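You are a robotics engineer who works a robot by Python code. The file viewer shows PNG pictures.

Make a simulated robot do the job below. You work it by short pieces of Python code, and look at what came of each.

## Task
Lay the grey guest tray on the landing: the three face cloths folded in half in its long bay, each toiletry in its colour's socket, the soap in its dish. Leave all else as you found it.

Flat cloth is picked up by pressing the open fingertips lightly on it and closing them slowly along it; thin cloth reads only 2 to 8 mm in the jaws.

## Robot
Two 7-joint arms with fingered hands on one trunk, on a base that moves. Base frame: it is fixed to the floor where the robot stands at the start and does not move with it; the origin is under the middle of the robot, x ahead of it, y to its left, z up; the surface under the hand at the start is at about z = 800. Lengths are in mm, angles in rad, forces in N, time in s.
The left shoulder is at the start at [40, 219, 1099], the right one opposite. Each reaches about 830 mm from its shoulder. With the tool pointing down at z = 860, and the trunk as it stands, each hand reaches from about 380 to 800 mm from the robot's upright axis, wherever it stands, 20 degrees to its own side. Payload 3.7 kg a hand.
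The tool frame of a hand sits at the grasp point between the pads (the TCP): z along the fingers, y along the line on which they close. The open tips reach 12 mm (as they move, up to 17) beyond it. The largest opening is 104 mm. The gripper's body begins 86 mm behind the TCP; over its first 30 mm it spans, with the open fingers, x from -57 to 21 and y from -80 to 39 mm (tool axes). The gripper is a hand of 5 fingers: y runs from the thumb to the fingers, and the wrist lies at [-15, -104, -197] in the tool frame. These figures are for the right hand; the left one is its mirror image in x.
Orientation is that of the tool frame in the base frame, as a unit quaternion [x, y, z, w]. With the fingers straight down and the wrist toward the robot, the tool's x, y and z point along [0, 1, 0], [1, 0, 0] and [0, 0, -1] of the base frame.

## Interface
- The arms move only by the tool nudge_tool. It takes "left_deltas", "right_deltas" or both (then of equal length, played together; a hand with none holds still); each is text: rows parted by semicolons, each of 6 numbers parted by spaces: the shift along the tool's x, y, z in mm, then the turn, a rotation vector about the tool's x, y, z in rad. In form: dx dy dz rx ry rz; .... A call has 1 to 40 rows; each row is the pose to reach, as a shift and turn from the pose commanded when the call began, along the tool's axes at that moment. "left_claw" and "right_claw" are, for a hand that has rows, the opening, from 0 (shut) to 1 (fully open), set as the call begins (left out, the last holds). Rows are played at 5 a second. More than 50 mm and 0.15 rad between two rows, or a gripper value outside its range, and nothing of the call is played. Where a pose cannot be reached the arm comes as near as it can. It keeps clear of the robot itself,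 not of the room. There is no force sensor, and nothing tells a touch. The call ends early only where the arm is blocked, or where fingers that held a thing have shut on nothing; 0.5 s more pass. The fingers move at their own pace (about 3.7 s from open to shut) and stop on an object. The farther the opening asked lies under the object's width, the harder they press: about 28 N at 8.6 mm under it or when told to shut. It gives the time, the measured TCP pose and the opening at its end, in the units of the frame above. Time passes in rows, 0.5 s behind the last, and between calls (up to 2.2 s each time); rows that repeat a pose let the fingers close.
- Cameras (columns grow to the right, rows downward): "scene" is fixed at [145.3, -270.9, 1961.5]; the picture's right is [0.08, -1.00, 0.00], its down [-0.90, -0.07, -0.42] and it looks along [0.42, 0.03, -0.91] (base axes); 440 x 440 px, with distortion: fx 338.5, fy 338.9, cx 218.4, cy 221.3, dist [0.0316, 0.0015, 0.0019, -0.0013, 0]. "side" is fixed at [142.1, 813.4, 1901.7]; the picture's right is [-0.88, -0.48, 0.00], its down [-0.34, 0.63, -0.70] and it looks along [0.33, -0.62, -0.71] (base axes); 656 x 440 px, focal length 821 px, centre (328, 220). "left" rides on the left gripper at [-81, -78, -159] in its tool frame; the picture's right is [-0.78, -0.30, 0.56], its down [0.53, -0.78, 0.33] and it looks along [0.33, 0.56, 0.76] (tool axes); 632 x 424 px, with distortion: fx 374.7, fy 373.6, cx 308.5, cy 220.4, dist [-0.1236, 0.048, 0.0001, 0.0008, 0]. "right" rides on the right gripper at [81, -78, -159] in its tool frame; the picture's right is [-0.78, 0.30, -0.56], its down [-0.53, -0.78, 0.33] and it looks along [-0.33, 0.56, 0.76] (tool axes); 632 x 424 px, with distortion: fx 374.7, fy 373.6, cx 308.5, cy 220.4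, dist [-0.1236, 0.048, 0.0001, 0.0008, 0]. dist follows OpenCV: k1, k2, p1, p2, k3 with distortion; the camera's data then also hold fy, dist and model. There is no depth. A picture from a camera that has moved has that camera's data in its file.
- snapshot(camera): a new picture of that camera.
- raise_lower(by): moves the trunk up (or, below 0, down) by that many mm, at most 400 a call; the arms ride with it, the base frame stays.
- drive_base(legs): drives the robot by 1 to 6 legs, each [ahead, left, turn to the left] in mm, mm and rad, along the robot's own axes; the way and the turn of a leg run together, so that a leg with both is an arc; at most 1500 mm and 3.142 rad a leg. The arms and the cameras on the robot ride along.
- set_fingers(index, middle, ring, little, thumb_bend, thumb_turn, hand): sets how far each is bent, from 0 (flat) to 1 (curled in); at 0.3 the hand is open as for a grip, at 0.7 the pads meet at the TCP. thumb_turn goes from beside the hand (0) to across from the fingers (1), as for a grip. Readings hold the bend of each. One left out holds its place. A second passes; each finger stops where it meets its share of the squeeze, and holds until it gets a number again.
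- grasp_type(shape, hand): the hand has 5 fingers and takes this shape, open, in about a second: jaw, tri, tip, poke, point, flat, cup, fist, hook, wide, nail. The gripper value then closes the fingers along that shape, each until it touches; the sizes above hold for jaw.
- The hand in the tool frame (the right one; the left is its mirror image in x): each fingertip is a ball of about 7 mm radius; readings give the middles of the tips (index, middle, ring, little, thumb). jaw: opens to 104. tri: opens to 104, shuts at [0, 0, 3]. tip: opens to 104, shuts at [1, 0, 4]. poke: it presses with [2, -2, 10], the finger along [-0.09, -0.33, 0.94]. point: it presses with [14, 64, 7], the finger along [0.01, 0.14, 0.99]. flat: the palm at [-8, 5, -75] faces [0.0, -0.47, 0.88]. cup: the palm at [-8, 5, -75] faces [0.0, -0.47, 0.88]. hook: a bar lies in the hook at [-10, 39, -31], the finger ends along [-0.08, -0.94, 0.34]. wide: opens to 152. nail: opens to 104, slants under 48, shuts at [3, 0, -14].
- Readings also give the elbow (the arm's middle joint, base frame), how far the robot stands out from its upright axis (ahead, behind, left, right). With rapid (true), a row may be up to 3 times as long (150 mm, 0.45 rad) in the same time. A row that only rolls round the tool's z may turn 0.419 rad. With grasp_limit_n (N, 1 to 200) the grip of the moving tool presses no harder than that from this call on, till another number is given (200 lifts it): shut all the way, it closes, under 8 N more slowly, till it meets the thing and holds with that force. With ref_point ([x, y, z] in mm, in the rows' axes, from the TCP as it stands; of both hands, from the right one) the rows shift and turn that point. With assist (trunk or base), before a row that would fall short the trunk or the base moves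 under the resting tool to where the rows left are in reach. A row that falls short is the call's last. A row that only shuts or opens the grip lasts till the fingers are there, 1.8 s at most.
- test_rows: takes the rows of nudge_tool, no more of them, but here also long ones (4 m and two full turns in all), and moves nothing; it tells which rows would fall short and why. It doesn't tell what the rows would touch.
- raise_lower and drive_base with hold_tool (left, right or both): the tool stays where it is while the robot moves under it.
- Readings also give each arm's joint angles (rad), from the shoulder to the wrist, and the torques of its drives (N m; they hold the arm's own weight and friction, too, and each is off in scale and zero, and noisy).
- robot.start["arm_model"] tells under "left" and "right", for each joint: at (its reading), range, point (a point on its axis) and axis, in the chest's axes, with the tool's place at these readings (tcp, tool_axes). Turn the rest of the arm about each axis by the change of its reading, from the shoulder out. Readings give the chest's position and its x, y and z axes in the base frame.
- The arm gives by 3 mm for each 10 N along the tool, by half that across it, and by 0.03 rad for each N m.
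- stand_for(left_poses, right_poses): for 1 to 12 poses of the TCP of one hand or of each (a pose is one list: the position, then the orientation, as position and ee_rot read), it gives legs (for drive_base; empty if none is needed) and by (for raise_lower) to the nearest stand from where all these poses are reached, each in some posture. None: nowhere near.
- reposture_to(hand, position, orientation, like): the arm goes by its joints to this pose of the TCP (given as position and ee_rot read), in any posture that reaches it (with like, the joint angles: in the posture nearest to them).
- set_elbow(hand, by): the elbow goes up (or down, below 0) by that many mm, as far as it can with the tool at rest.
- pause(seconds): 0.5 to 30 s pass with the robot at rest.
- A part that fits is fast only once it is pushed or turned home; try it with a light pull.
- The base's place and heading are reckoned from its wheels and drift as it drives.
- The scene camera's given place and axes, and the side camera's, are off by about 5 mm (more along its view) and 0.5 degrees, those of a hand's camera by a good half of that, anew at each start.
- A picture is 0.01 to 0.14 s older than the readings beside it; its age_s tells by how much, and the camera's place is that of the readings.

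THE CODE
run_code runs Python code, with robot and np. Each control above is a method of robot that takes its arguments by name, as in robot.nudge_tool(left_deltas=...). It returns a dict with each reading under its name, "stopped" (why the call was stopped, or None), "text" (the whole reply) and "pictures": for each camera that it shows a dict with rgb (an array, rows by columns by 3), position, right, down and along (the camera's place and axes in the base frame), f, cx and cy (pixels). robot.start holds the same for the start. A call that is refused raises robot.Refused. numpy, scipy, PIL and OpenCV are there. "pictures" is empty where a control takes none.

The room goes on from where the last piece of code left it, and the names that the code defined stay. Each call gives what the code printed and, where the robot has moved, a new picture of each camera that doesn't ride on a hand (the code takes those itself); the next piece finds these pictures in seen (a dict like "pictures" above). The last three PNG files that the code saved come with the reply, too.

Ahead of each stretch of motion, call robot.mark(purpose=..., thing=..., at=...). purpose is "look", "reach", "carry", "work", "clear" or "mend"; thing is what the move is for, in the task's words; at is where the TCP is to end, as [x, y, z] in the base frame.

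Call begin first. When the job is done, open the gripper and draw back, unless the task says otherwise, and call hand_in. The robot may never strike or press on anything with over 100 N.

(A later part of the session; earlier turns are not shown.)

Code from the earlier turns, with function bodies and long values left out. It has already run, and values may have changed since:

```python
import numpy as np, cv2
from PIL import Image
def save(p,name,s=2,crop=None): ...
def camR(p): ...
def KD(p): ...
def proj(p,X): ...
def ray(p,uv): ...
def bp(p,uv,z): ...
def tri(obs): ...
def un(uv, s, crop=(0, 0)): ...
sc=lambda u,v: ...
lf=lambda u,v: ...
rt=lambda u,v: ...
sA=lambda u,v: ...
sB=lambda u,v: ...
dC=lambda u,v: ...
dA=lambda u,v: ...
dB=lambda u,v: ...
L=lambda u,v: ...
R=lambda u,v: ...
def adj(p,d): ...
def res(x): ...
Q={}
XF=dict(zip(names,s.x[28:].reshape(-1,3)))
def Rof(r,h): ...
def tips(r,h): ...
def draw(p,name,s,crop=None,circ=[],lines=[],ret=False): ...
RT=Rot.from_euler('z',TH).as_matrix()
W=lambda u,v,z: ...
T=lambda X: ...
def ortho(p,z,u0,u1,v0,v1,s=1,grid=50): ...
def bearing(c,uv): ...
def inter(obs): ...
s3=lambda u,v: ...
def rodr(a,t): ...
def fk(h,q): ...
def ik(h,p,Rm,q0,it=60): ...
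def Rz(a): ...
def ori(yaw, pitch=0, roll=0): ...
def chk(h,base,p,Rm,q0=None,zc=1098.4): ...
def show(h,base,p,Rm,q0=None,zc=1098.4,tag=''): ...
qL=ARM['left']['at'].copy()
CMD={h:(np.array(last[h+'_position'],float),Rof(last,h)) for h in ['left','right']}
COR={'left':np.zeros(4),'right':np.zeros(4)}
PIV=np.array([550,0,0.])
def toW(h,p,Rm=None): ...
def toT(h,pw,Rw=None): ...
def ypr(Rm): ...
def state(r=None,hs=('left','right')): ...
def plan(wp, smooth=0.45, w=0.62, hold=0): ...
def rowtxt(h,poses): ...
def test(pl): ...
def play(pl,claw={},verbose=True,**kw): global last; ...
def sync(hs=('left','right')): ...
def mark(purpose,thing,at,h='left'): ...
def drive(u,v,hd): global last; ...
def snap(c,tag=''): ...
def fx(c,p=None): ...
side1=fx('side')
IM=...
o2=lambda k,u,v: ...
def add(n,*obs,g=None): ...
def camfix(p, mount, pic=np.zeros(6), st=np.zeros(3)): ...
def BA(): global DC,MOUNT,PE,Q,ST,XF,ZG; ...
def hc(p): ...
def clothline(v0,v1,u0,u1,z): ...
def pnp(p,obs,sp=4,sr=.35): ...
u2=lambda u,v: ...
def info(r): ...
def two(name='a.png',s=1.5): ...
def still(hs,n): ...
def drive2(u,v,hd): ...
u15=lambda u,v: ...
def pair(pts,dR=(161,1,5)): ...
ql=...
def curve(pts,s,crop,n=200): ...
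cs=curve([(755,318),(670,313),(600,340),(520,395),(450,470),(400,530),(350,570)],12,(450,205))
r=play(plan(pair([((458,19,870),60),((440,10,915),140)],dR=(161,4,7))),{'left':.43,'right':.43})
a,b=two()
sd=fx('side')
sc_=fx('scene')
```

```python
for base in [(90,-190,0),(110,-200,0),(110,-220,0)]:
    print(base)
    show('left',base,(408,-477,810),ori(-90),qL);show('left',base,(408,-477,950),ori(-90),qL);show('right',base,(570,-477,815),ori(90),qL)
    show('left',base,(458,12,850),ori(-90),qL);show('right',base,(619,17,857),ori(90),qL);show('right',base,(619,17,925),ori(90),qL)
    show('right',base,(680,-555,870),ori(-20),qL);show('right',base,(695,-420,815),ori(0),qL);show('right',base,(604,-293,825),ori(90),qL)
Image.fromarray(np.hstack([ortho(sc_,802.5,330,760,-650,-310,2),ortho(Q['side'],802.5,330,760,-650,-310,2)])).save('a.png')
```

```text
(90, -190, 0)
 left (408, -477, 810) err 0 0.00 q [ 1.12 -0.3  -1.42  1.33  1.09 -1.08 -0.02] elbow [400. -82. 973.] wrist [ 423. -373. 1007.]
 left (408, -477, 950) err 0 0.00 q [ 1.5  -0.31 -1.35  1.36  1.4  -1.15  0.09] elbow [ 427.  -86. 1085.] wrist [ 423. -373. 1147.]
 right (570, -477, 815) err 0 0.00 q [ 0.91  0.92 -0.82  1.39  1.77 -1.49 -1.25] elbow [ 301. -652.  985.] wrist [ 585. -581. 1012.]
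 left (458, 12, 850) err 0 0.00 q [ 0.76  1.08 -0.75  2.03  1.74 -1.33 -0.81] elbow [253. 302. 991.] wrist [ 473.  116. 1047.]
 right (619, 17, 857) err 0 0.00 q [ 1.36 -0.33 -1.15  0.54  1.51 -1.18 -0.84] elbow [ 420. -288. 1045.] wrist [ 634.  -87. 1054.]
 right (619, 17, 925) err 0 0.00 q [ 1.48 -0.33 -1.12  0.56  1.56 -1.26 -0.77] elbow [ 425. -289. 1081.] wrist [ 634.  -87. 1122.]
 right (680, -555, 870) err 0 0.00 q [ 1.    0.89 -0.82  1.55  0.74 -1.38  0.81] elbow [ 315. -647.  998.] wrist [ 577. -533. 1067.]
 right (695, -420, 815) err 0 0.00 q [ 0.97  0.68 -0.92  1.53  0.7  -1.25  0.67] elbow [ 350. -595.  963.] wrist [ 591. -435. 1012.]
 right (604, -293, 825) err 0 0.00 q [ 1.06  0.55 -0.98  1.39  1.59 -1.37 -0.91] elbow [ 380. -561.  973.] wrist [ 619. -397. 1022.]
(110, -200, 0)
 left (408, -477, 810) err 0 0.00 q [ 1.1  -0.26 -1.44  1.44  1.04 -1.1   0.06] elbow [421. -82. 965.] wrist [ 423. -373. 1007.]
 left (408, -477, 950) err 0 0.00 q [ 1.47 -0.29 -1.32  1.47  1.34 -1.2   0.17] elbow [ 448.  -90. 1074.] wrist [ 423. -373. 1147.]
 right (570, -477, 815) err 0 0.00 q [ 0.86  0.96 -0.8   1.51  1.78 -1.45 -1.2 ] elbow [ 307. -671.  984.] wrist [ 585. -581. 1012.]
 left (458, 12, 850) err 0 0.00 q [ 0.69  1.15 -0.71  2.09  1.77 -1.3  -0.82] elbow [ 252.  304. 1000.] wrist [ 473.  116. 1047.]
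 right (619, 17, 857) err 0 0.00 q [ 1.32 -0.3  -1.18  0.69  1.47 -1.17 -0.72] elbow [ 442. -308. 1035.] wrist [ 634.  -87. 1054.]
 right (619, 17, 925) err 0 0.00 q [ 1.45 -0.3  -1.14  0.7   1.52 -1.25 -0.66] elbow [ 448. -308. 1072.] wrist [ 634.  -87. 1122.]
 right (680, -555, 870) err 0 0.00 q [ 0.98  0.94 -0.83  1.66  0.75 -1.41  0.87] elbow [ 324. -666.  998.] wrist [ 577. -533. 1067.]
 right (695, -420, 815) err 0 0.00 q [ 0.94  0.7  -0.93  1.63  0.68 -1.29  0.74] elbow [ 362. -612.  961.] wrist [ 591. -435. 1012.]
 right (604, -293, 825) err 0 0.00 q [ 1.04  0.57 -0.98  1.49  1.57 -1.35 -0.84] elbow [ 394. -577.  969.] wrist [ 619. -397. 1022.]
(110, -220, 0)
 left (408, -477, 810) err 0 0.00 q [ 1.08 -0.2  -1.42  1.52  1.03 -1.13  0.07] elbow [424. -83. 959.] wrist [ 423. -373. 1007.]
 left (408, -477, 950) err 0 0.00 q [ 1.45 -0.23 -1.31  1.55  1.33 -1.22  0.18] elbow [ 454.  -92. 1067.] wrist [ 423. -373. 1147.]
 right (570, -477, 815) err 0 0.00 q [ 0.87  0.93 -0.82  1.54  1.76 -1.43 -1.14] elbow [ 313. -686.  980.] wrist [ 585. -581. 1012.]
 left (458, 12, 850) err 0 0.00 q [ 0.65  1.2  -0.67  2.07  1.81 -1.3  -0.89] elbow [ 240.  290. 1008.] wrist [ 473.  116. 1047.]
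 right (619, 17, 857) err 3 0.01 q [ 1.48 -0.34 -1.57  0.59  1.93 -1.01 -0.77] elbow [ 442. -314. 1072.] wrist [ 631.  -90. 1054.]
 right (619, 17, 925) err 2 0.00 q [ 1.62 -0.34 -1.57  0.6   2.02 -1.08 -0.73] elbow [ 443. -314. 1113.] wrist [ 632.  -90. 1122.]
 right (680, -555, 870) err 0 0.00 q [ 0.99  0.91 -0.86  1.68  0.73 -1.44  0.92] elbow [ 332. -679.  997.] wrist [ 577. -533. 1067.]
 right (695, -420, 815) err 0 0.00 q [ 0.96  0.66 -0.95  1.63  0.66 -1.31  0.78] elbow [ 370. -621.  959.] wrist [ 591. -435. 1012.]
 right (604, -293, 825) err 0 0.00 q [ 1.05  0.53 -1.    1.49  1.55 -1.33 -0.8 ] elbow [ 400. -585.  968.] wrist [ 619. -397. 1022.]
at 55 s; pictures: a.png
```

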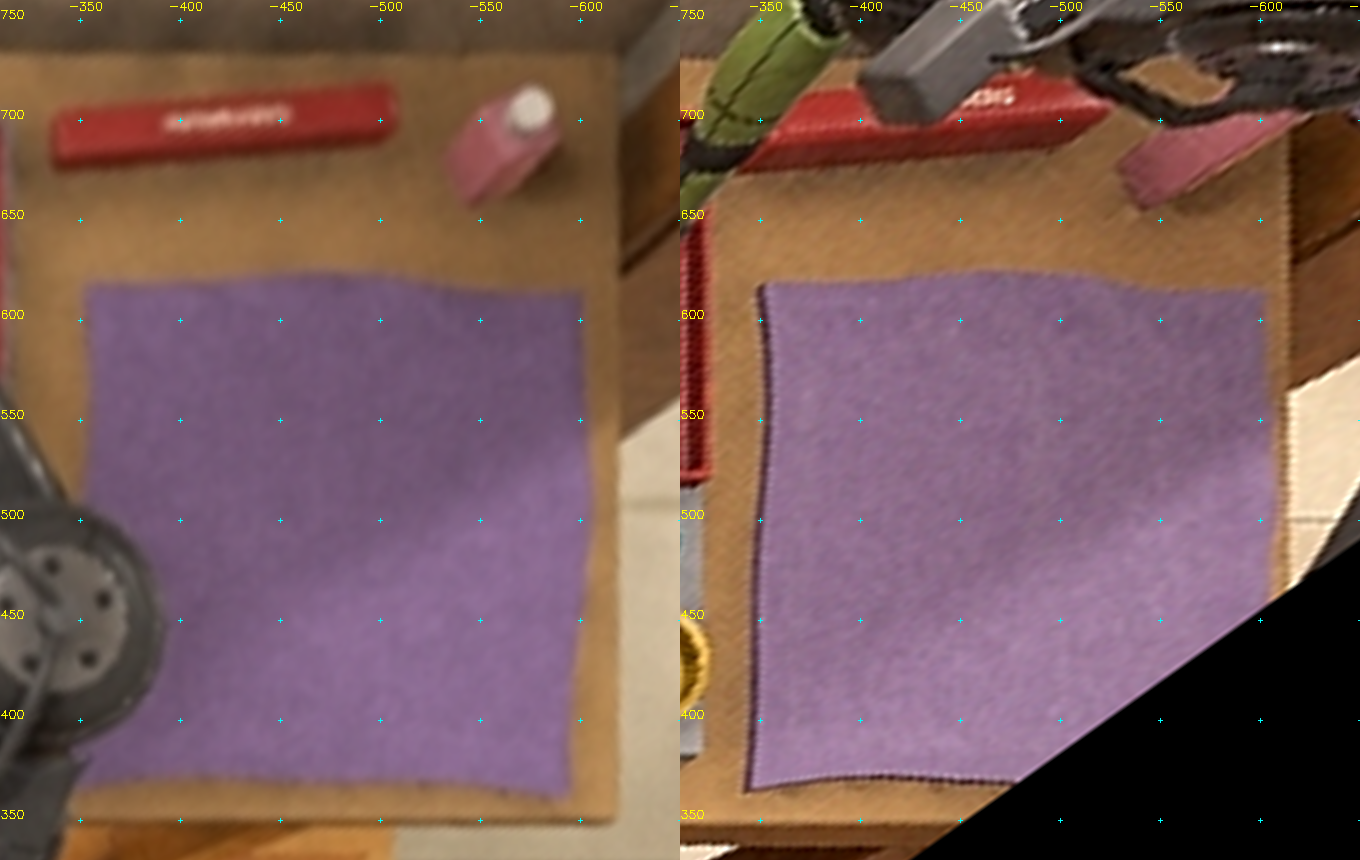

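```python
save(sc_,'a.png',8,(350,270,440,380)); save(side1,'b.png',6,(520,0,656,130)); save(a,'c.png',4,(0,0,260,180))
def bear(q,uv):
    d=T(ray(q,uv)); o=T(q['position']); return o[:2],d[:2]/np.linalg.norm(d[:2])
```

```text
at 55 s; pictures: a.png, b.png, c.png
```

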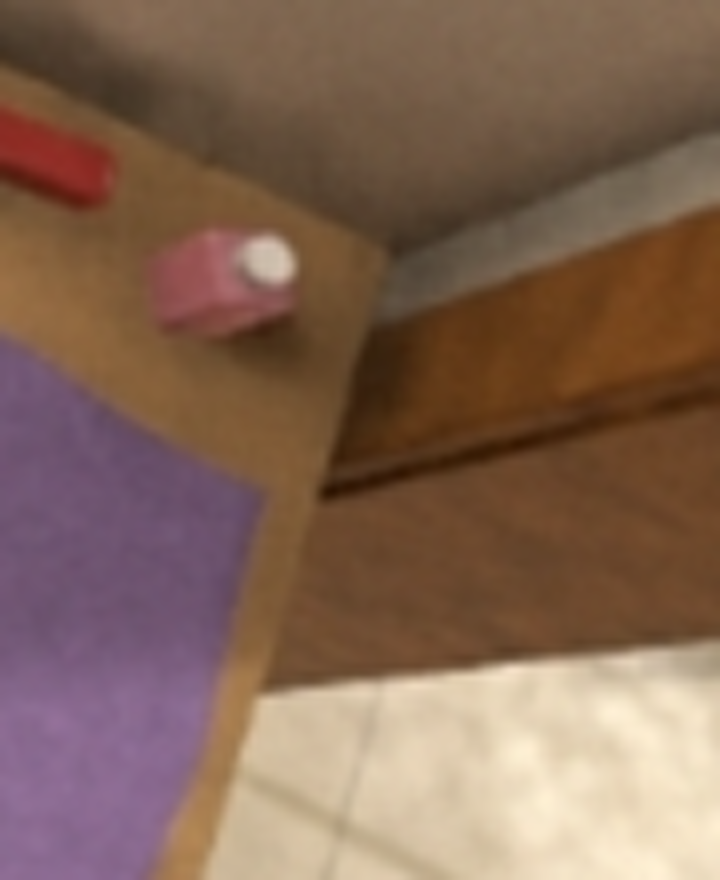

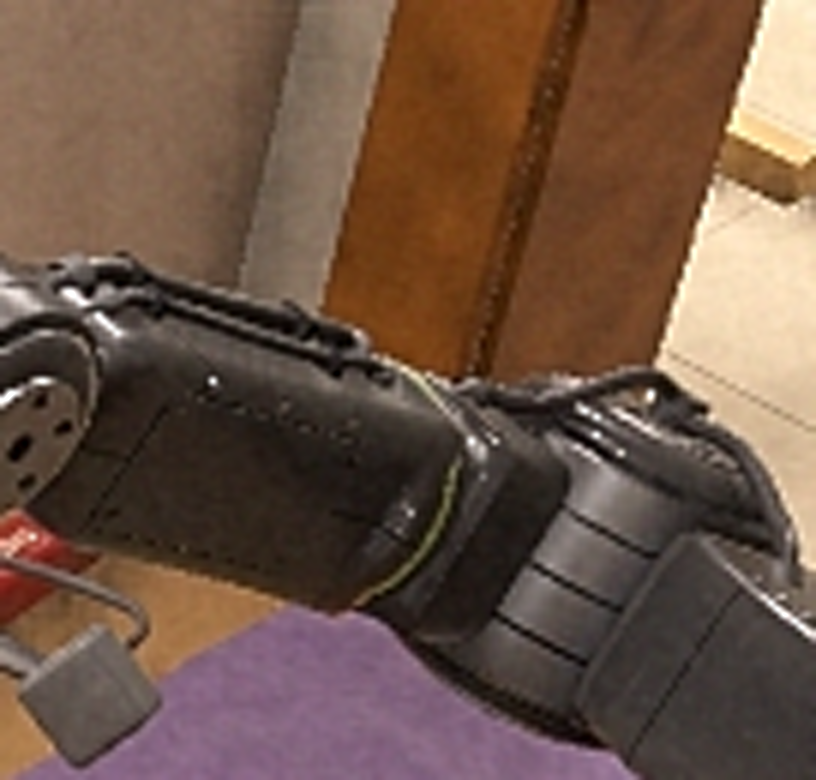

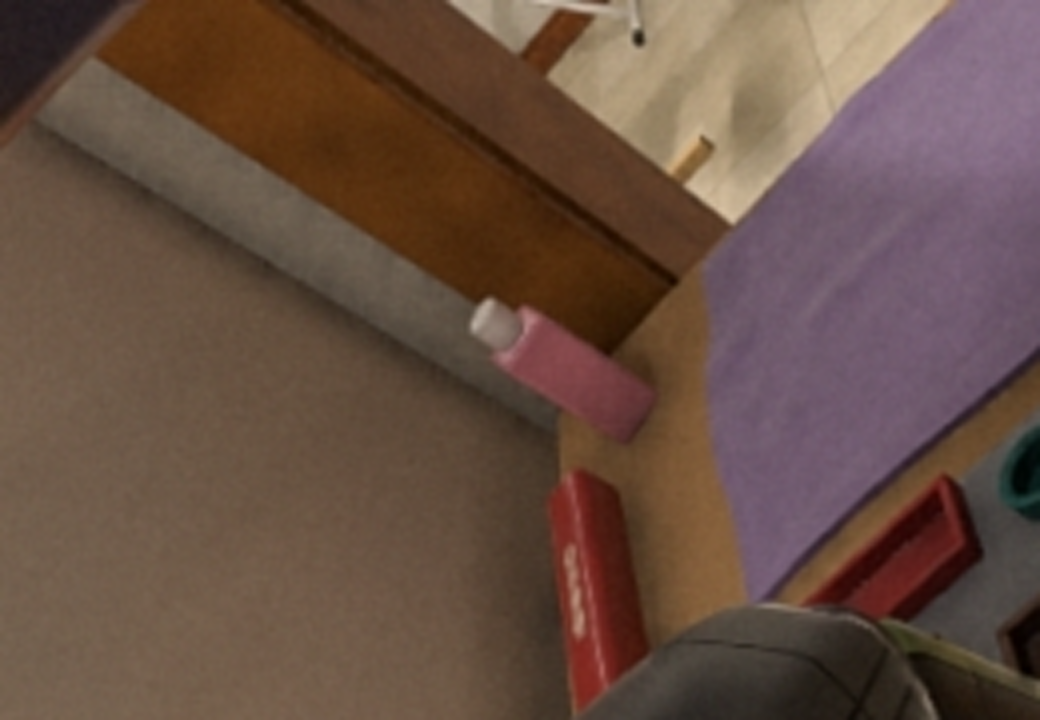

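```python
qa=camfix(a,MOUNT['left'],np.r_[W(-3,3,3),0,0,-1])
def inter2(obs):
    A=np.zeros((2,2));b_=np.zeros(2)
    for q,uv in obs:
        o,d=bear(q,uv); M=np.eye(2)-np.outer(d,d);A+=M;b_+=M@o
    return np.linalg.solve(A,b_)
s8=lambda u,v:(sc_,un((u,v),8,(350,270))); d6=lambda u,v:(side1,un((u,v),6,(520,0))); l4=lambda u,v:(qa,un((u,v),4))
for nm,o in [('wall corner',[s8(400,258),s8(715,127),d6(302,0),d6(243,280),l4(35,120),l4(550,430)]),
 ('casing far',[s8(375,328),s8(715,207),d6(395,0),d6(323,315),l4(95,55),l4(470,300)]),
 ('casing near',[s8(330,470),s8(715,367),d6(558,0),d6(463,375),l4(255,0),l4(660,288)]),
 ('jamb end',[s8(260,693),s8(715,640),d6(765,0),d6(655,365),l4(445,0),l4(732,225)])]:
    print(nm,inter2(o),inter2(o[:4]))
```

```text
wall corner [ 761.72 -649.24] [ 752.54 -640.45]
casing far [ 717.47 -640.83] [ 708.76 -631.73]
casing near [ 657.19 -647.73] [ 646.32 -634.41]
jamb end [ 653.61 -785.35] [ 639.32 -762.9 ]
at 55 s; pictures: none, as the robot has not moved
```

```python
mark('reach','purple face cloth',(482,-261,915))
drive2(108,-200,0)
a,b=two(s=1.5);save(a,'b.png',2)
sd=fx('side');sc_=fx('scene')
save(b,'c.png',2)
```

```text
leg [  40.95 -272.05] -3.9991829231256215e-05
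left at [ 479.8 -268.   915.7] ypr [-89.9  -0.    0.1] meas-cmd [0. 0. 0.] [0. 0. 0.] gap 45.9 q [ 1.35  0.39 -1.25  1.92  1.51 -1.21 -0.1 ] elbow [ 442.  116. 1035.]
right at [ 642.5 -262.8  922.9] ypr [90.5  0.2 -0.2] meas-cmd [0. 0. 0.] [0. 0. 0.] gap 42.9 q [ 1.52  0.5  -1.38  1.31  1.94 -1.25 -0.82] elbow [ 439. -561. 1082.]
base [ 112.7 -209.7] 0.29 chest z 1093.4 t 57.2 stopped None
at 57 s; pictures: scene, side, a.png, b.png, c.png
```

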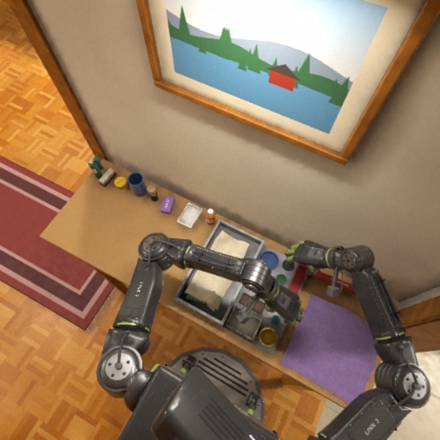

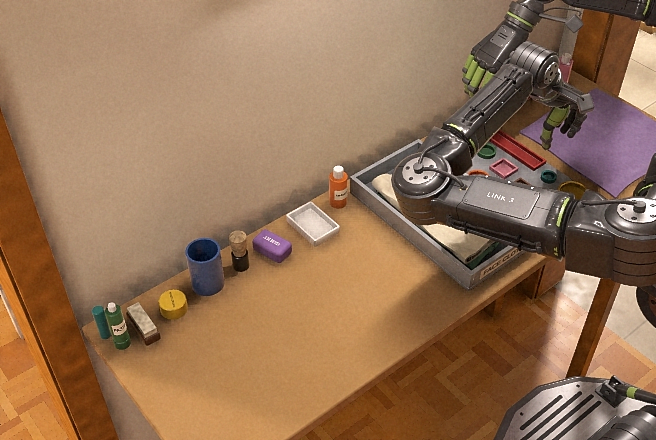

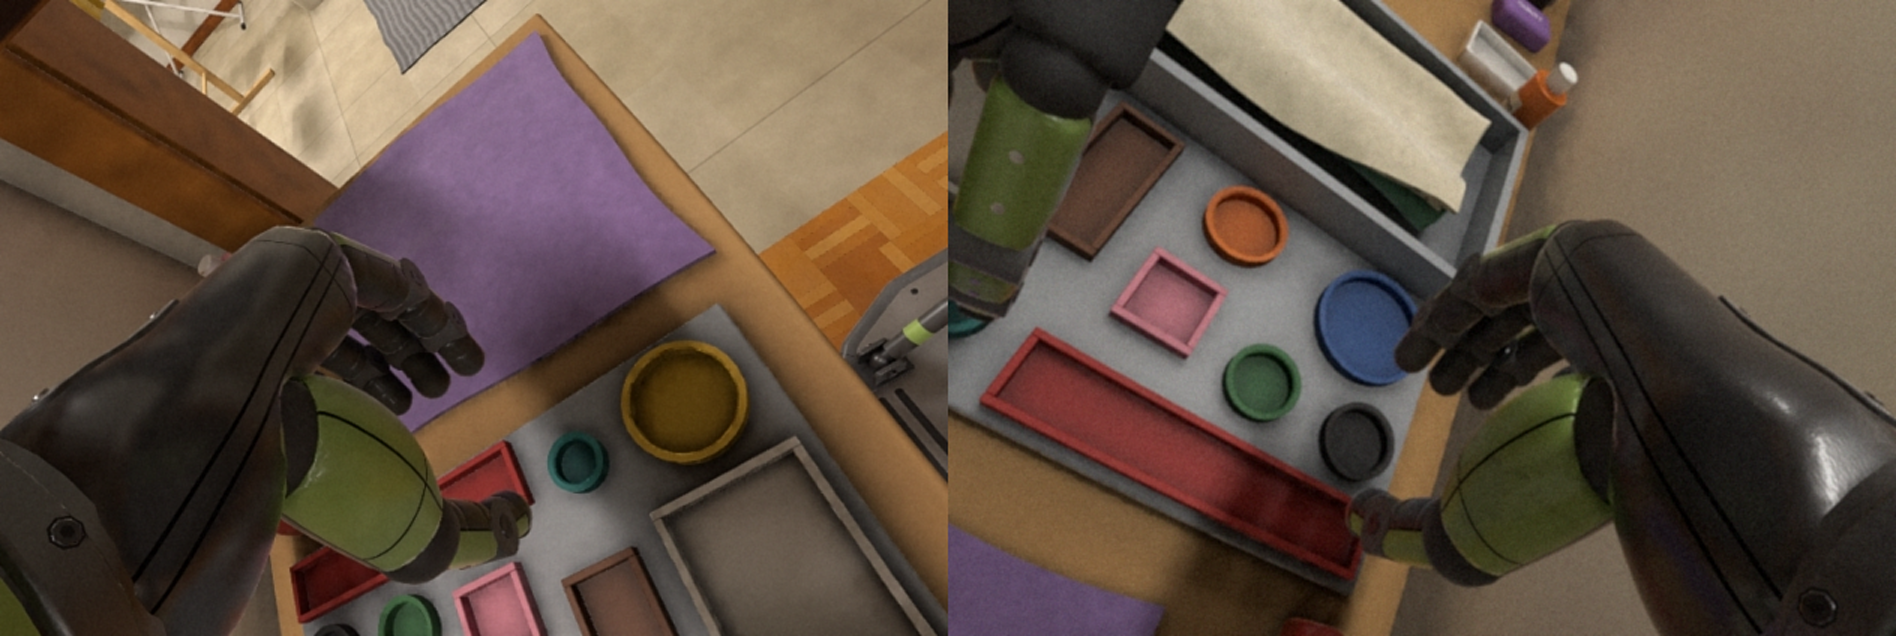

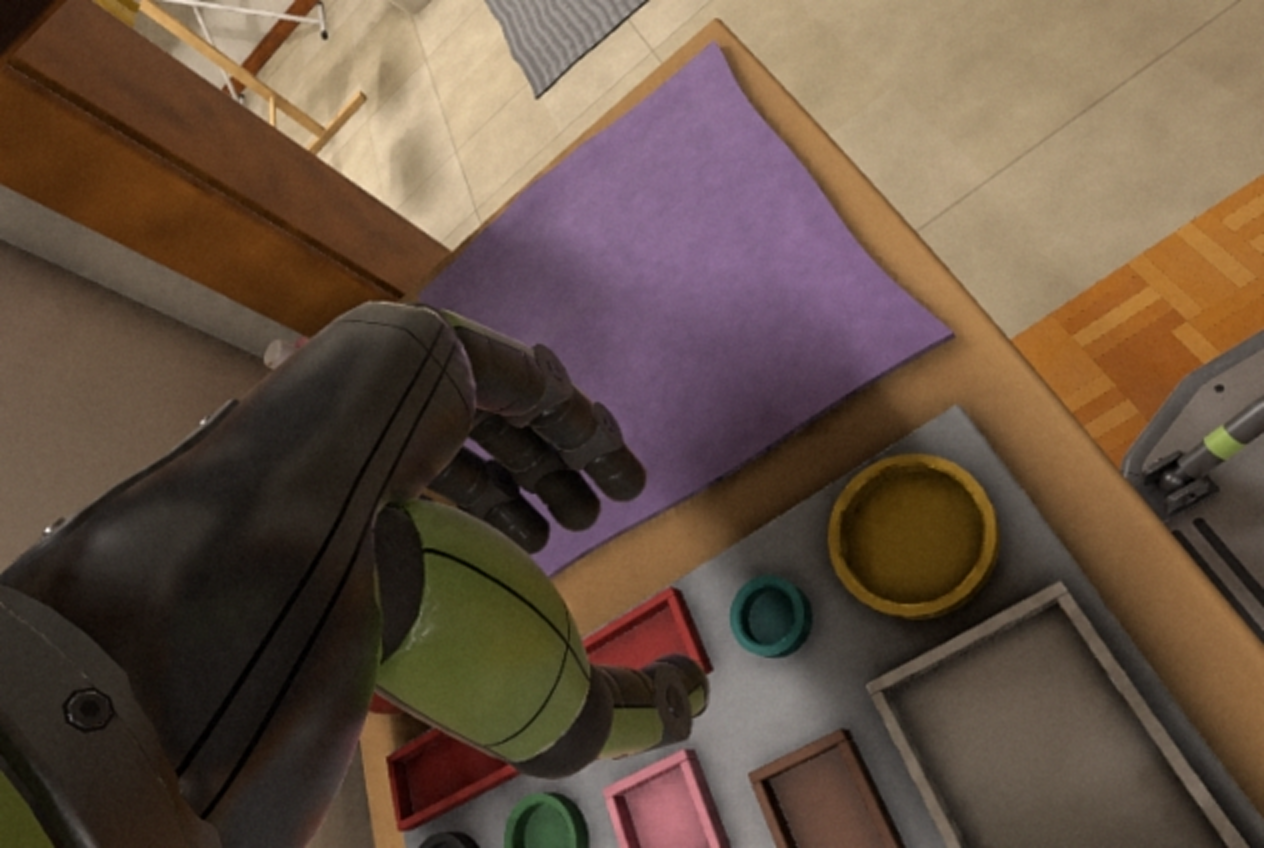

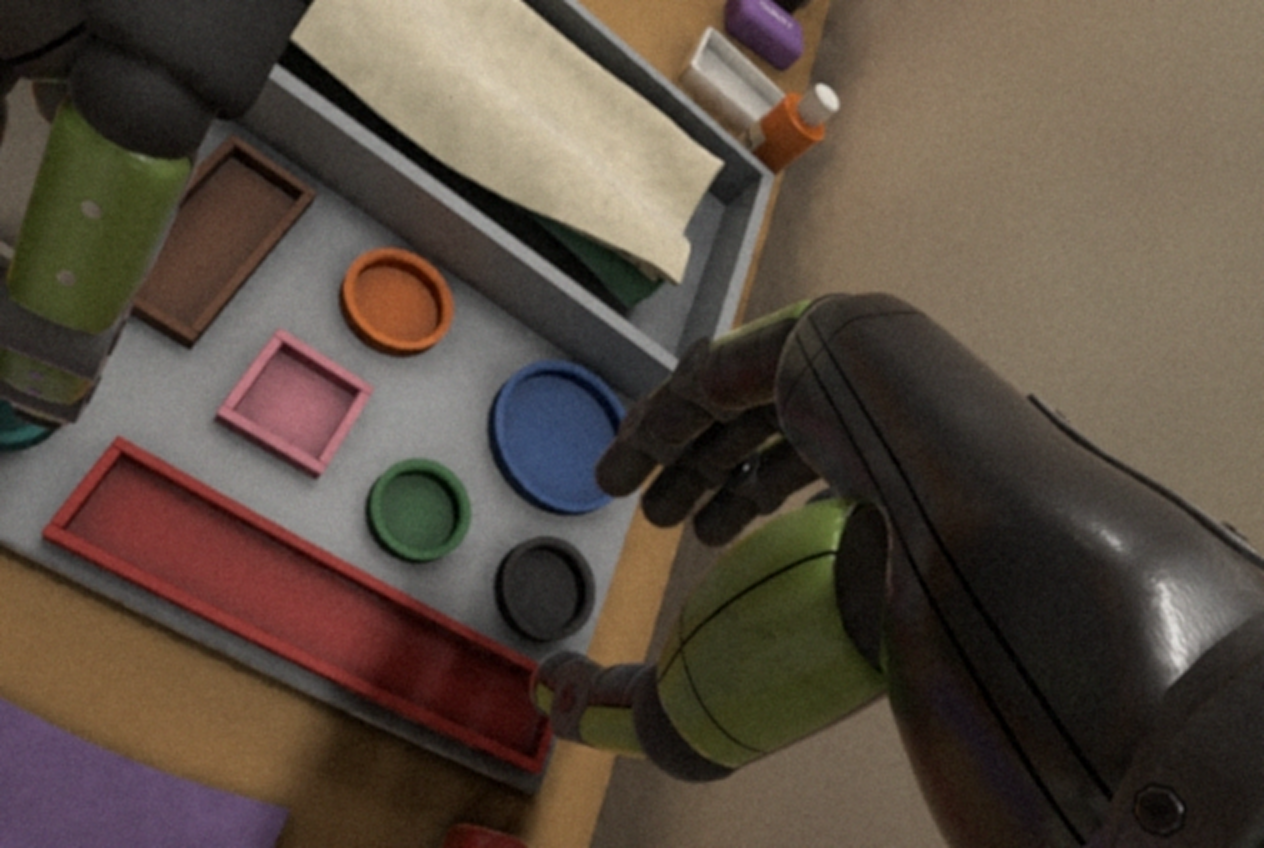

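```python
IM['l3']=(a,2);IM['r3']=(b,2)
l3=lambda u,v:o2('l3',u,v); r3=lambda u,v:o2('r3',u,v)
add('syellow',l3(913,533)); add('steal',l3(766,618),dC(1144,277),g='sock'); add('swNR',l3(1060,582)); add('swFR',l3(865,686),dC(1122,346),g='sock')
add('sbNR',l3(846,729),dC(1076,338),g='sock'); add('sbFR',l3(749,774),dC(1003,285),r3(191,343),g='sock')
add('sbNL',r3(234,136),g='sock'); add('sbFL',r3(315,195),g='sock')
add('spNR',l3(691,749),dC(993,239),r3(217,412),g='sock'); add('spFR',l3(604,789),dC(918,186),r3(318,476),g='sock')
add('spNL',dC(921,287),r3(280,330),g='sock'); add('spFL',dC(846,236),r3(373,390),g='sock')
add('srNR',l3(673,587),dC(1133,204),r3(44,531),g='sock'); add('srNL',l3(711,670),dC(1072,242),r3(120,436),g='sock')
add('srFR',l3(387,755),r3(539,771),g='sock'); add('srFL',l3(399,831))
add('pNL',l3(954,335),dA(1076,738),g='cl'); add('pNR',l3(714,42),sB(1153,1235),g='cl'); add('pFL',r3(288,811))
add('sorange',r3(398,298)); add('sgreen',r3(420,510)); add('sblack',r3(546,589)); add('sblue',r3(562,437))
add('bFL',r3(775,173)); add('orangecap',r3(825,97)); add('dNL',r3(709,27))
add('trayNR',l3(956,404),dC(1401,394))
XF['sbNL']=W(474,-150,816);XF['sbFL']=W(512,-150,816)
BA()
```

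```text
fixed [[ 1.22  2.17 -8.37 -0.35  0.21  1.05]
 [ 0.12  0.6  -3.14 -0.1  -0.1   0.14]] 
mount [[-1.21 -0.34 -2.86  0.04  0.27 -0.15]
 [ 0.85  1.97  0.55  0.86 -0.17  0.25]] 
pic {'left': array([-0.14,  2.23,  5.59,  0.08, -0.08, -0.04]), 'right': array([ 1.  , -0.98, -0.09, -0.05,  0.15, -0.08]), 'r0': array([-0.97, -1.4 , -1.82, -0.15, -0.14,  0.02]), 'l1': array([0.87, 1.63, 3.21, 0.08, 0.05, 0.18]), 'r1': array([-0.94, -1.6 , -2.75, -0.01,  0.05, -0.25]), 'l3': array([ 1.16,  2.42,  1.83, -0.01, -0.03,  0.01]), 'r3': array([-1.28, -2.45, -0.75, -0.02,  0.12,  0.02])} 
stand [[ 0.    0.    0.  ]
 [-1.13  0.33 -0.43]
 [-1.63 -0.14 -0.95]] 
z {'bay': np.float64(843.2), 'cl': np.float64(801.8), 'dish': np.float64(813.0), 'nb': np.float64(827.0), 'sock': np.float64(816.1)} rms 0.670587186799531
gFR [612.6 336.5 802. ] []
cFL [617.6 321.2 802.2] []
gFL [616.2 585.6 801.5] []
cNR [360.9  77.7 802. ] []
cNL [365.  327.5 801.7] []
gNR [361.5 343.6 802. ] []
pFL [ 618.4 -352.9  801.7] []
pFR [ 614.4 -603.3  801.9] []
bFL [699.   44.5 843.5] []
bFR [ 700.3 -135.4  843.1] []
bNL [379.6  43.3 843. ] []
bNR [ 379.3 -135.5  843. ] []
dFL [718.  185.3 813. ] []
dFR [718.2 127.4 813.2] [('side', array([-1.1,  0. ]))]
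dNL [630.1 185.2 812.7] []
dNR [630.7 125.8 813. ] []
orangecap [694.1  78.6 884.5] []
cuptop [680.7 383.6 881.1] []
tintop [667.6 460.8 820.4] []
pastecap [660.2 564.  894.3] []
soaptop [669.2 251.2 825.9] []
sgreen [ 610.1 -242.2  815.6] []
sblack [ 670.1 -244.9  815.9] []
sblue [ 651.1 -179.6  815.9] []
syellow [ 419.2 -280.7  816.3] []
sorange [ 561.  -167.8  816.5] []
swNR [ 387.9 -242.9  816. ] []
srFL [ 692.4 -273.6  816.1] []
tealtop [691.6 578.  863.5] []
nbFL [696.5 530.2 827. ] []
nbFR [695.7 509.  826.9] [('left', array([-1.4,  0.1]))]
nbNL [630.7 533.9 826.7] []
nbNR [628.8 513.3 827.3] []
steal [ 481.2 -280.5  816.1] []
swFR [ 459.1 -242.4  816.3] []
sbNR [ 471.8 -232.5  816.2] []
sbFR [ 510.7 -232.8  816.9] []
sbNL [ 472.4 -146.5  816.1] []
sbFL [ 510.4 -147.8  816.1] []
spNR [ 530.6 -249.8  816.1] []
spFR [ 571.9 -250.9  816.4] []
spNL [ 531.6 -209.1  815.9] []
spFL [ 572.1 -209.5  815.8] []
srNR [ 511.1 -310.1  817. ] []
srNL [ 510.9 -273.4  815.9] []
srFR [ 693.3 -310.3  816.1] []
pNL [ 366.5 -345.7  801.8] []
pNR [ 364.5 -597.   801.8] [('scene', array([ 0.3, -1.5]))]
trayNR [ 381.5 -319.9  802.5] []
at 57 s; pictures: none, as the robot has not moved
```

```python
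def truetcp(p,q):
    # true tool pose (table axes) from a fitted camera q of picture p
    h=p['cam'];q0=hc(p);A=camR(q).T@camR(q0)
    tcp=np.array(p['r'][h+'_position']);return T(q['position']+A@(tcp-q0['position'])),RT.T@A@Rof(p['r'],h)
def setcor(p,q,dth=None):
    h=p['cam'];pt,Rt_=truetcp(p,q);told=T(p['r'][h+'_position'])
    if dth is None: dth=COR[h][3]
    COR[h]=np.r_[told-PIV-Rz(dth)@(pt-PIV),dth]
    print(h,'true',pt.round(1),ypr(Rt_).round(1),'told',told.round(1),ypr(RT.T@Rof(p['r'],h)).round(1),'COR',COR[h])
setcor(a,Q['l3'],np.radians(.95));setcor(b,Q['r3'],np.radians(.95))
pl=plan({'left':[((440,-380,900),None,200),((410,-472,852),ori(-90),200),((410,-472,822),None,80),((410,-472,809),None,25)],
         'right':[((590,-385,905),None,200),((570,-479,852),ori(90,0,-4),200),((570,-479,822),None,80),((570,-479,809.5),None,25)]})
test(pl); print(T(pl['left'][-1][0]),T(pl['right'][-1][0]))
```

```text
left true [ 477.5 -272.1  917.5] [-90.8  -0.    0.1] told [ 479.8 -268.   915.7] [-89.9  -0.    0.1] COR [-2.24  5.29 -1.83  0.02]
right true [ 639.8 -275.   922.1] [89.6  0.1 -0.1] told [ 642.5 -262.8  922.9] [90.5  0.2 -0.2] COR [-1.87 10.71  0.75  0.02]
13 rows: every row is in reach
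left fingertips at the last pose, as now bent (base frame): [[187.0, -617.0, 805.0], [203.0, -623.0, 805.0], [218.0, -631.0, 808.0], [231.0, -638.0, 822.0], [215.0, -564.0, 806.0]]
right fingertips at the last pose, as now bent (base frame): [[360.0, -625.0, 806.0], [376.0, -631.0, 808.0], [391.0, -636.0, 813.0], [405.0, -640.0, 826.0], [344.0, -682.0, 808.0]]
[ 415.6  -468.96  807.17] [ 576.07 -467.89  810.25]
at 57 s; pictures: scene, side
```

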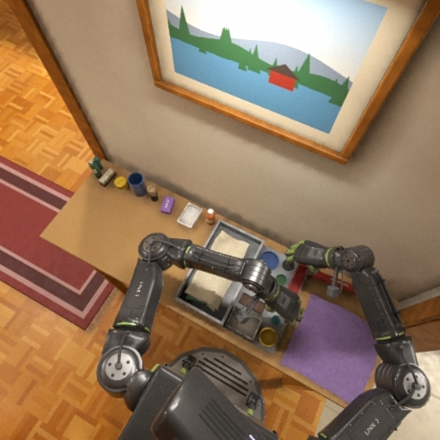

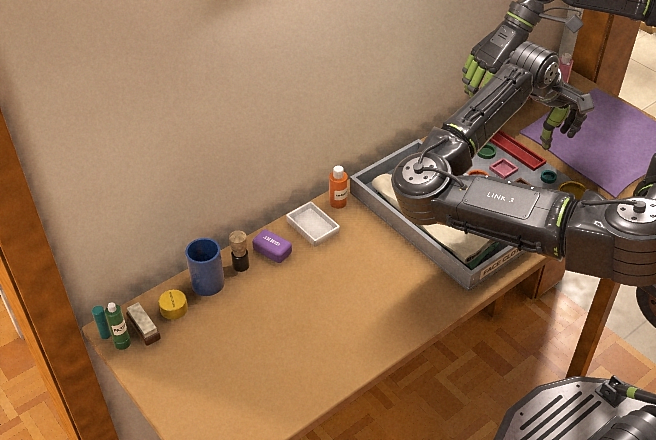

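```python
mark('reach','purple face cloth',(410,-472,809))
pl=plan({'left':[((440,-380,900),None,200),((410,-472,852),ori(-90),200),((410,-472,822),None,80),((410,-472,809),None,25)],
         'right':[((590,-385,905),None,200),((570,-479,854),ori(90,0,-3),200),((570,-479,824),None,80),((570,-479,811.5),None,25)]})
r=play(pl);info(r)
a,b=two()
```

```text
left at [ 409.4 -471.5  812.7] ypr [-90.1   0.2   0.3] meas-cmd [-0.6  0.5  3.7] [-0.1  0.2  0.3] gap 45.2 q [ 1.3  -0.19 -1.6   1.51  1.19 -0.94  0.18] elbow [ 445.  -68. 1011.]
right at [ 572.3 -477.5  815.4] ypr [90.2  0.1 -3.2] meas-cmd [2.3 1.5 3.9] [ 0.2  0.1 -0.2] gap 43.6 q [ 1.24  1.05 -1.36  1.56  2.   -1.18 -1.25] elbow [ 319. -693. 1042.]
base [ 112.6 -209.8] 0.29 chest z 1093.9 t 60.3 stopped None
left [[-5.6, 28.1, 4.3], [10.8, 29.4, 4.5], [28.5, 30.1, 0.8], [43.3, 32.0, -11.8], [0.0, -31.6, 2.9]] [0.53, 0.53, 0.53, 0.52, 0.52, 1.0] [11.42, -1.91, 5.75, 0.54, -0.15, 0.31, -0.07]
right [[6.3, 28.0, 4.0], [-10.2, 29.2, 4.2], [-26.8, 29.1, -0.9], [-43.2, 30.4, -11.5], [0.1, -30.2, 3.3]] [0.53, 0.53, 0.53, 0.53, 0.53, 1.0] [8.77, 3.36, 3.97, -0.07, 0.19, 0.35, -0.4]
at 60 s; pictures: scene, side, a.png
```

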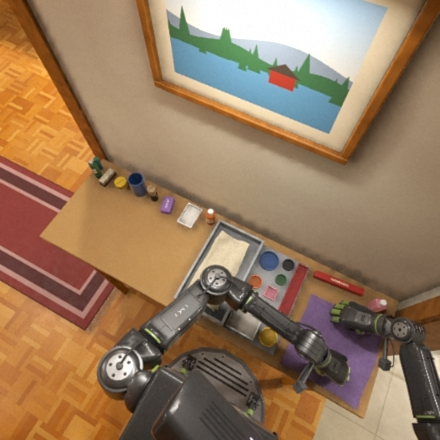

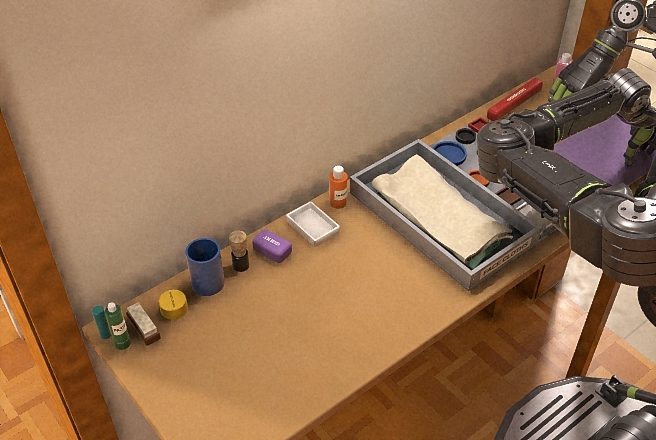

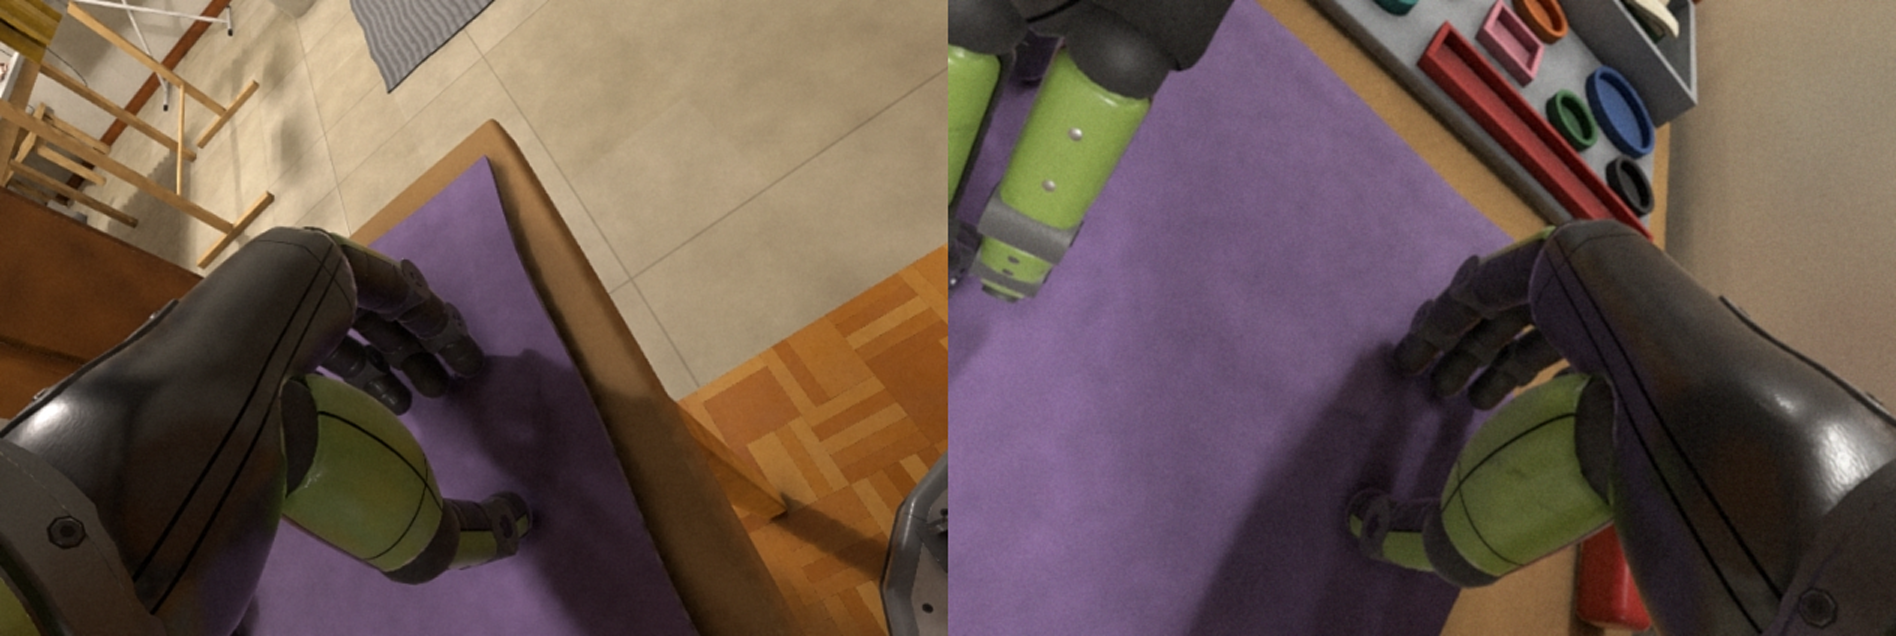

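```python
mark('work','purple face cloth',(410,-472,808))
pl={'left':[(toW('left',(410,-472,808.3)),CMD['left'][1])]*11,'right':[CMD['right']]*11}
r=play(pl,{'left':0,'right':0});info(r)
a,b=two()
sc_=fx('scene');save(sc_,'b.png',7,(270,270,420,430))
```

```text
left at [ 409.4 -471.8  813.1] ypr [-90.2   0.4   0.4] meas-cmd [-0.6  0.2  4.8] [-0.2  0.4  0.4] gap 7.8 q [ 1.3  -0.19 -1.6   1.51  1.19 -0.94  0.18] elbow [ 445.  -68. 1011.]
right at [ 573.4 -476.2  814.6] ypr [90.2  0.4 -3.4] meas-cmd [3.4 2.8 3.1] [ 0.2  0.4 -0.4] gap 9.4 q [ 1.24  1.05 -1.36  1.56  2.   -1.18 -1.26] elbow [ 319. -692. 1041.]
base [ 112.6 -209.8] 0.29 chest z 1093.8 t 64.4 stopped None
left [[-6.1, 12.9, 2.9], [11.5, 9.8, 4.7], [28.4, 6.8, 1.0], [42.6, 8.5, -12.5], [-1.2, -2.3, 0.1]] [0.66, 0.68, 0.7, 0.7, 0.69, 1.0] [10.19, -1.36, 4.43, 0.44, -0.01, -0.03, 0.05]
right [[7.1, 17.4, 3.9], [-10.4, 10.9, 4.1], [-27.2, 10.4, 0.5], [-42.8, 10.7, -12.5], [2.1, 2.7, -2.3]] [0.62, 0.67, 0.68, 0.69, 0.73, 1.0] [9.12, 5.04, 3.48, 0.28, -0.11, -0.13, -0.29]
at 64 s; pictures: scene, side, a.png, b.png
```

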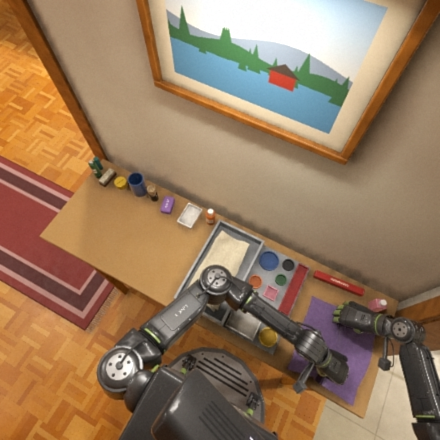

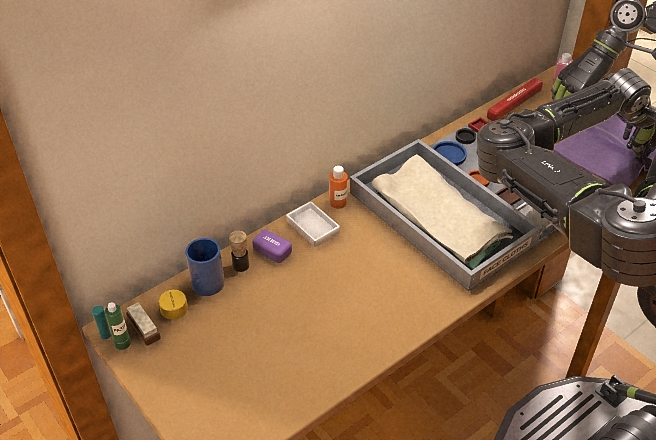

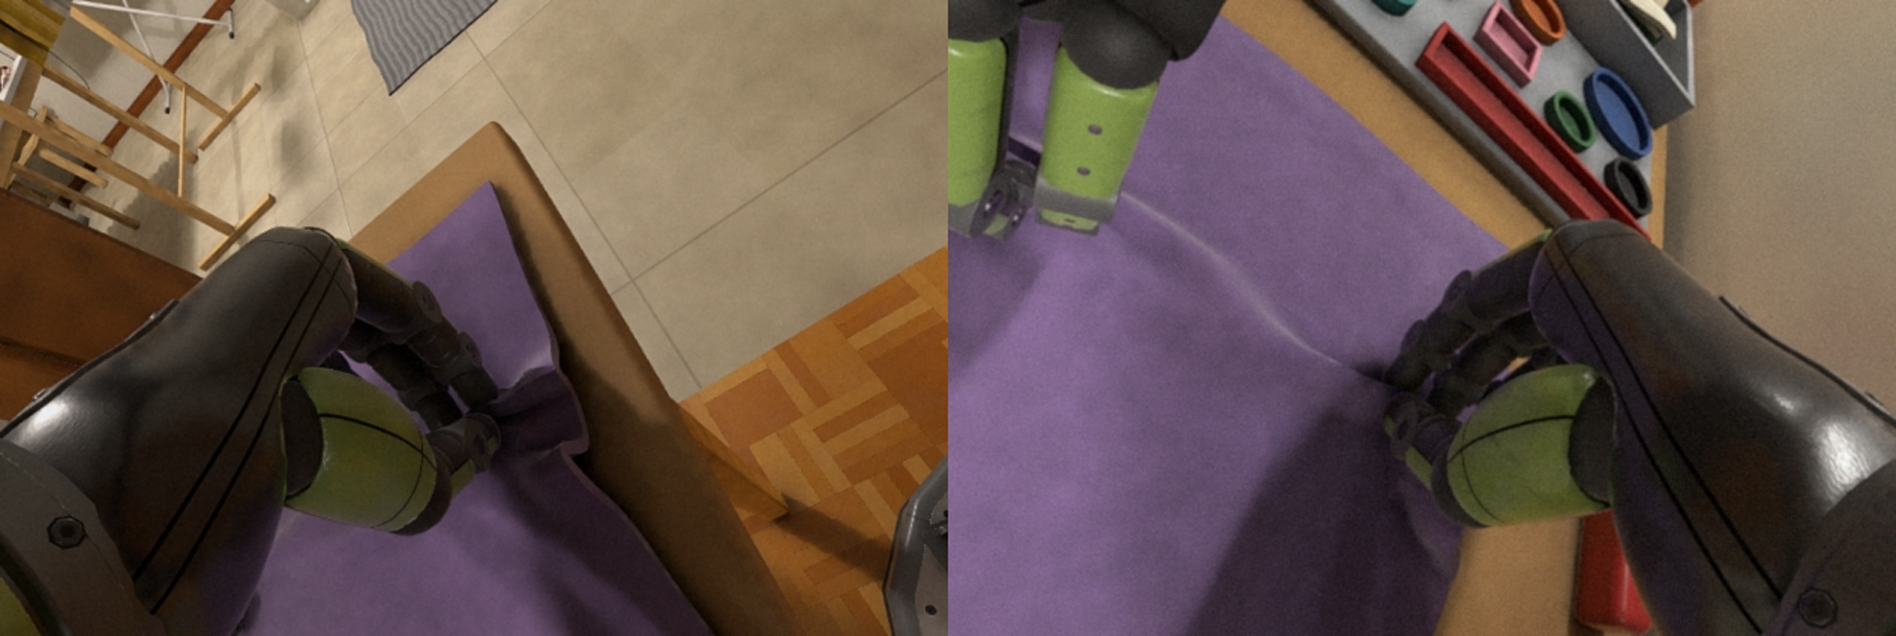

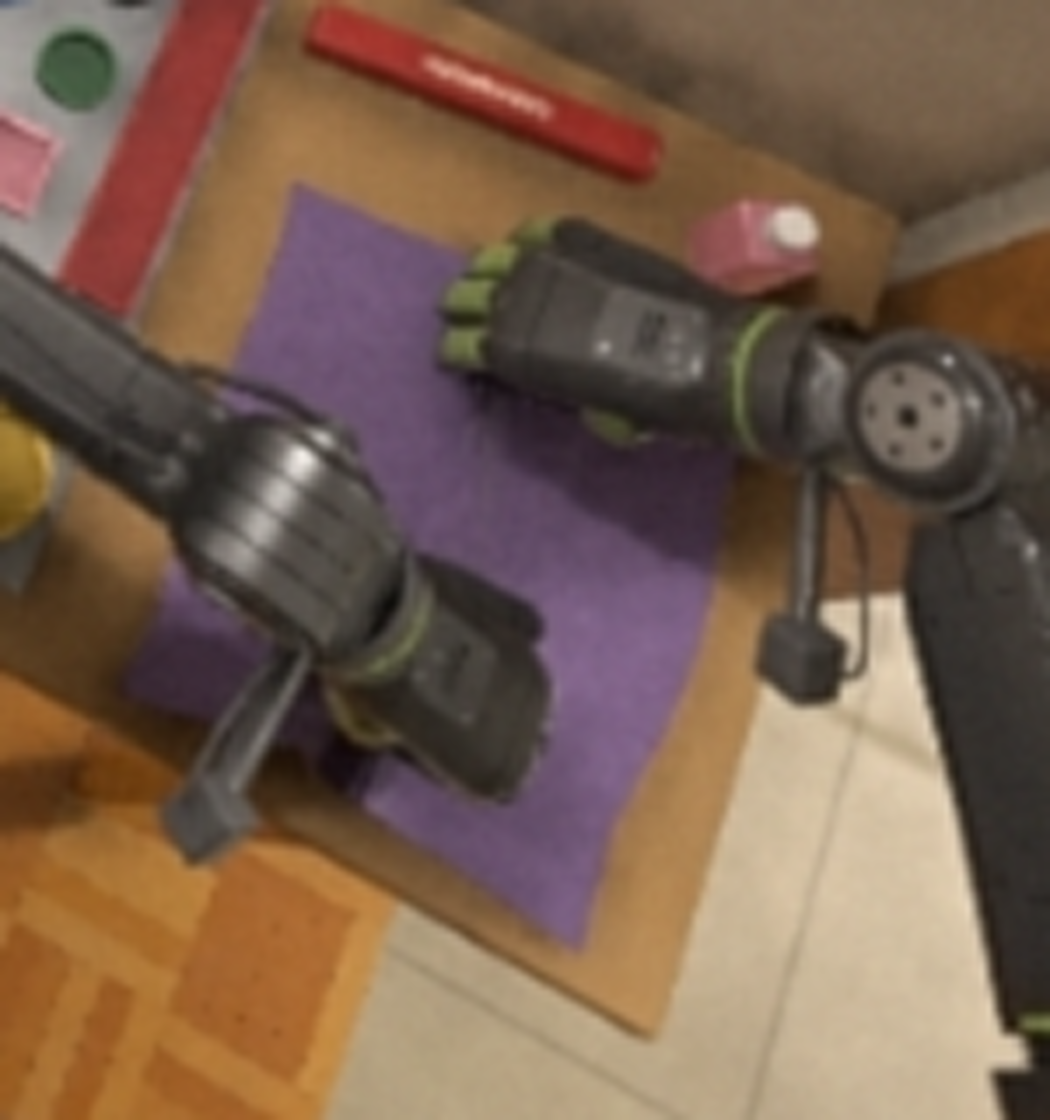

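```python
mark('carry','purple face cloth',(430,-400,945))
pl=plan({'left':[((410,-472,832),None,50),((410,-472,920),None,110),((430,-400,945),None,150)],'right':[((570,-479,835),None,50),((570,-479,923),None,110),((590,-410,948),None,150)]})
r=play(pl);info(r)
a,b=two()
sd=fx('side');sc_=fx('scene');save(sd,'b.png',6,(480,30,656,230));save(sc_,'c.png',7,(250,250,420,420))
```

```text
left at [ 429.1 -398.6  946.6] ypr [-90.1   0.2   0.3] meas-cmd [-0.9  1.4  1.6] [-0.1  0.2  0.3] gap 2.5 q [ 1.66  0.04 -1.5   1.75  1.56 -0.98  0.18] elbow [ 464.    4. 1125.]
right at [ 591.5 -408.9  949.1] ypr [90.3  0.  -3.1] meas-cmd [1.5 1.1 1.1] [ 0.3  0.  -0.1] gap 7.3 q [ 1.51  0.9  -1.31  1.58  2.01 -1.35 -0.94] elbow [ 364. -663. 1087.]
base [ 112.6 -209.8] 0.29 chest z 1093.9 t 67.2 stopped None
left [[-3.5, 14.1, 4.5], [12.0, 6.3, 4.0], [27.6, 4.0, 0.6], [43.0, 6.6, -12.8], [0.6, -0.1, 0.1]] [0.64, 0.69, 0.71, 0.71, 0.73, 1.0] [12.56, 0.28, 7.99, -0.68, 0.08, 0.71, 0.11]
right [[7.1, 17.4, 3.9], [-12.2, 9.6, 3.3], [-28.0, 8.1, 0.0], [-43.2, 10.2, -12.2], [3.8, 2.6, -2.0]] [0.62, 0.69, 0.7, 0.7, 0.73, 1.0] [12.81, 1.58, 6.1, -0.04, 0.49, 0.74, -0.26]
at 68 s; pictures: scene, side, a.png, b.png, c.png
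```

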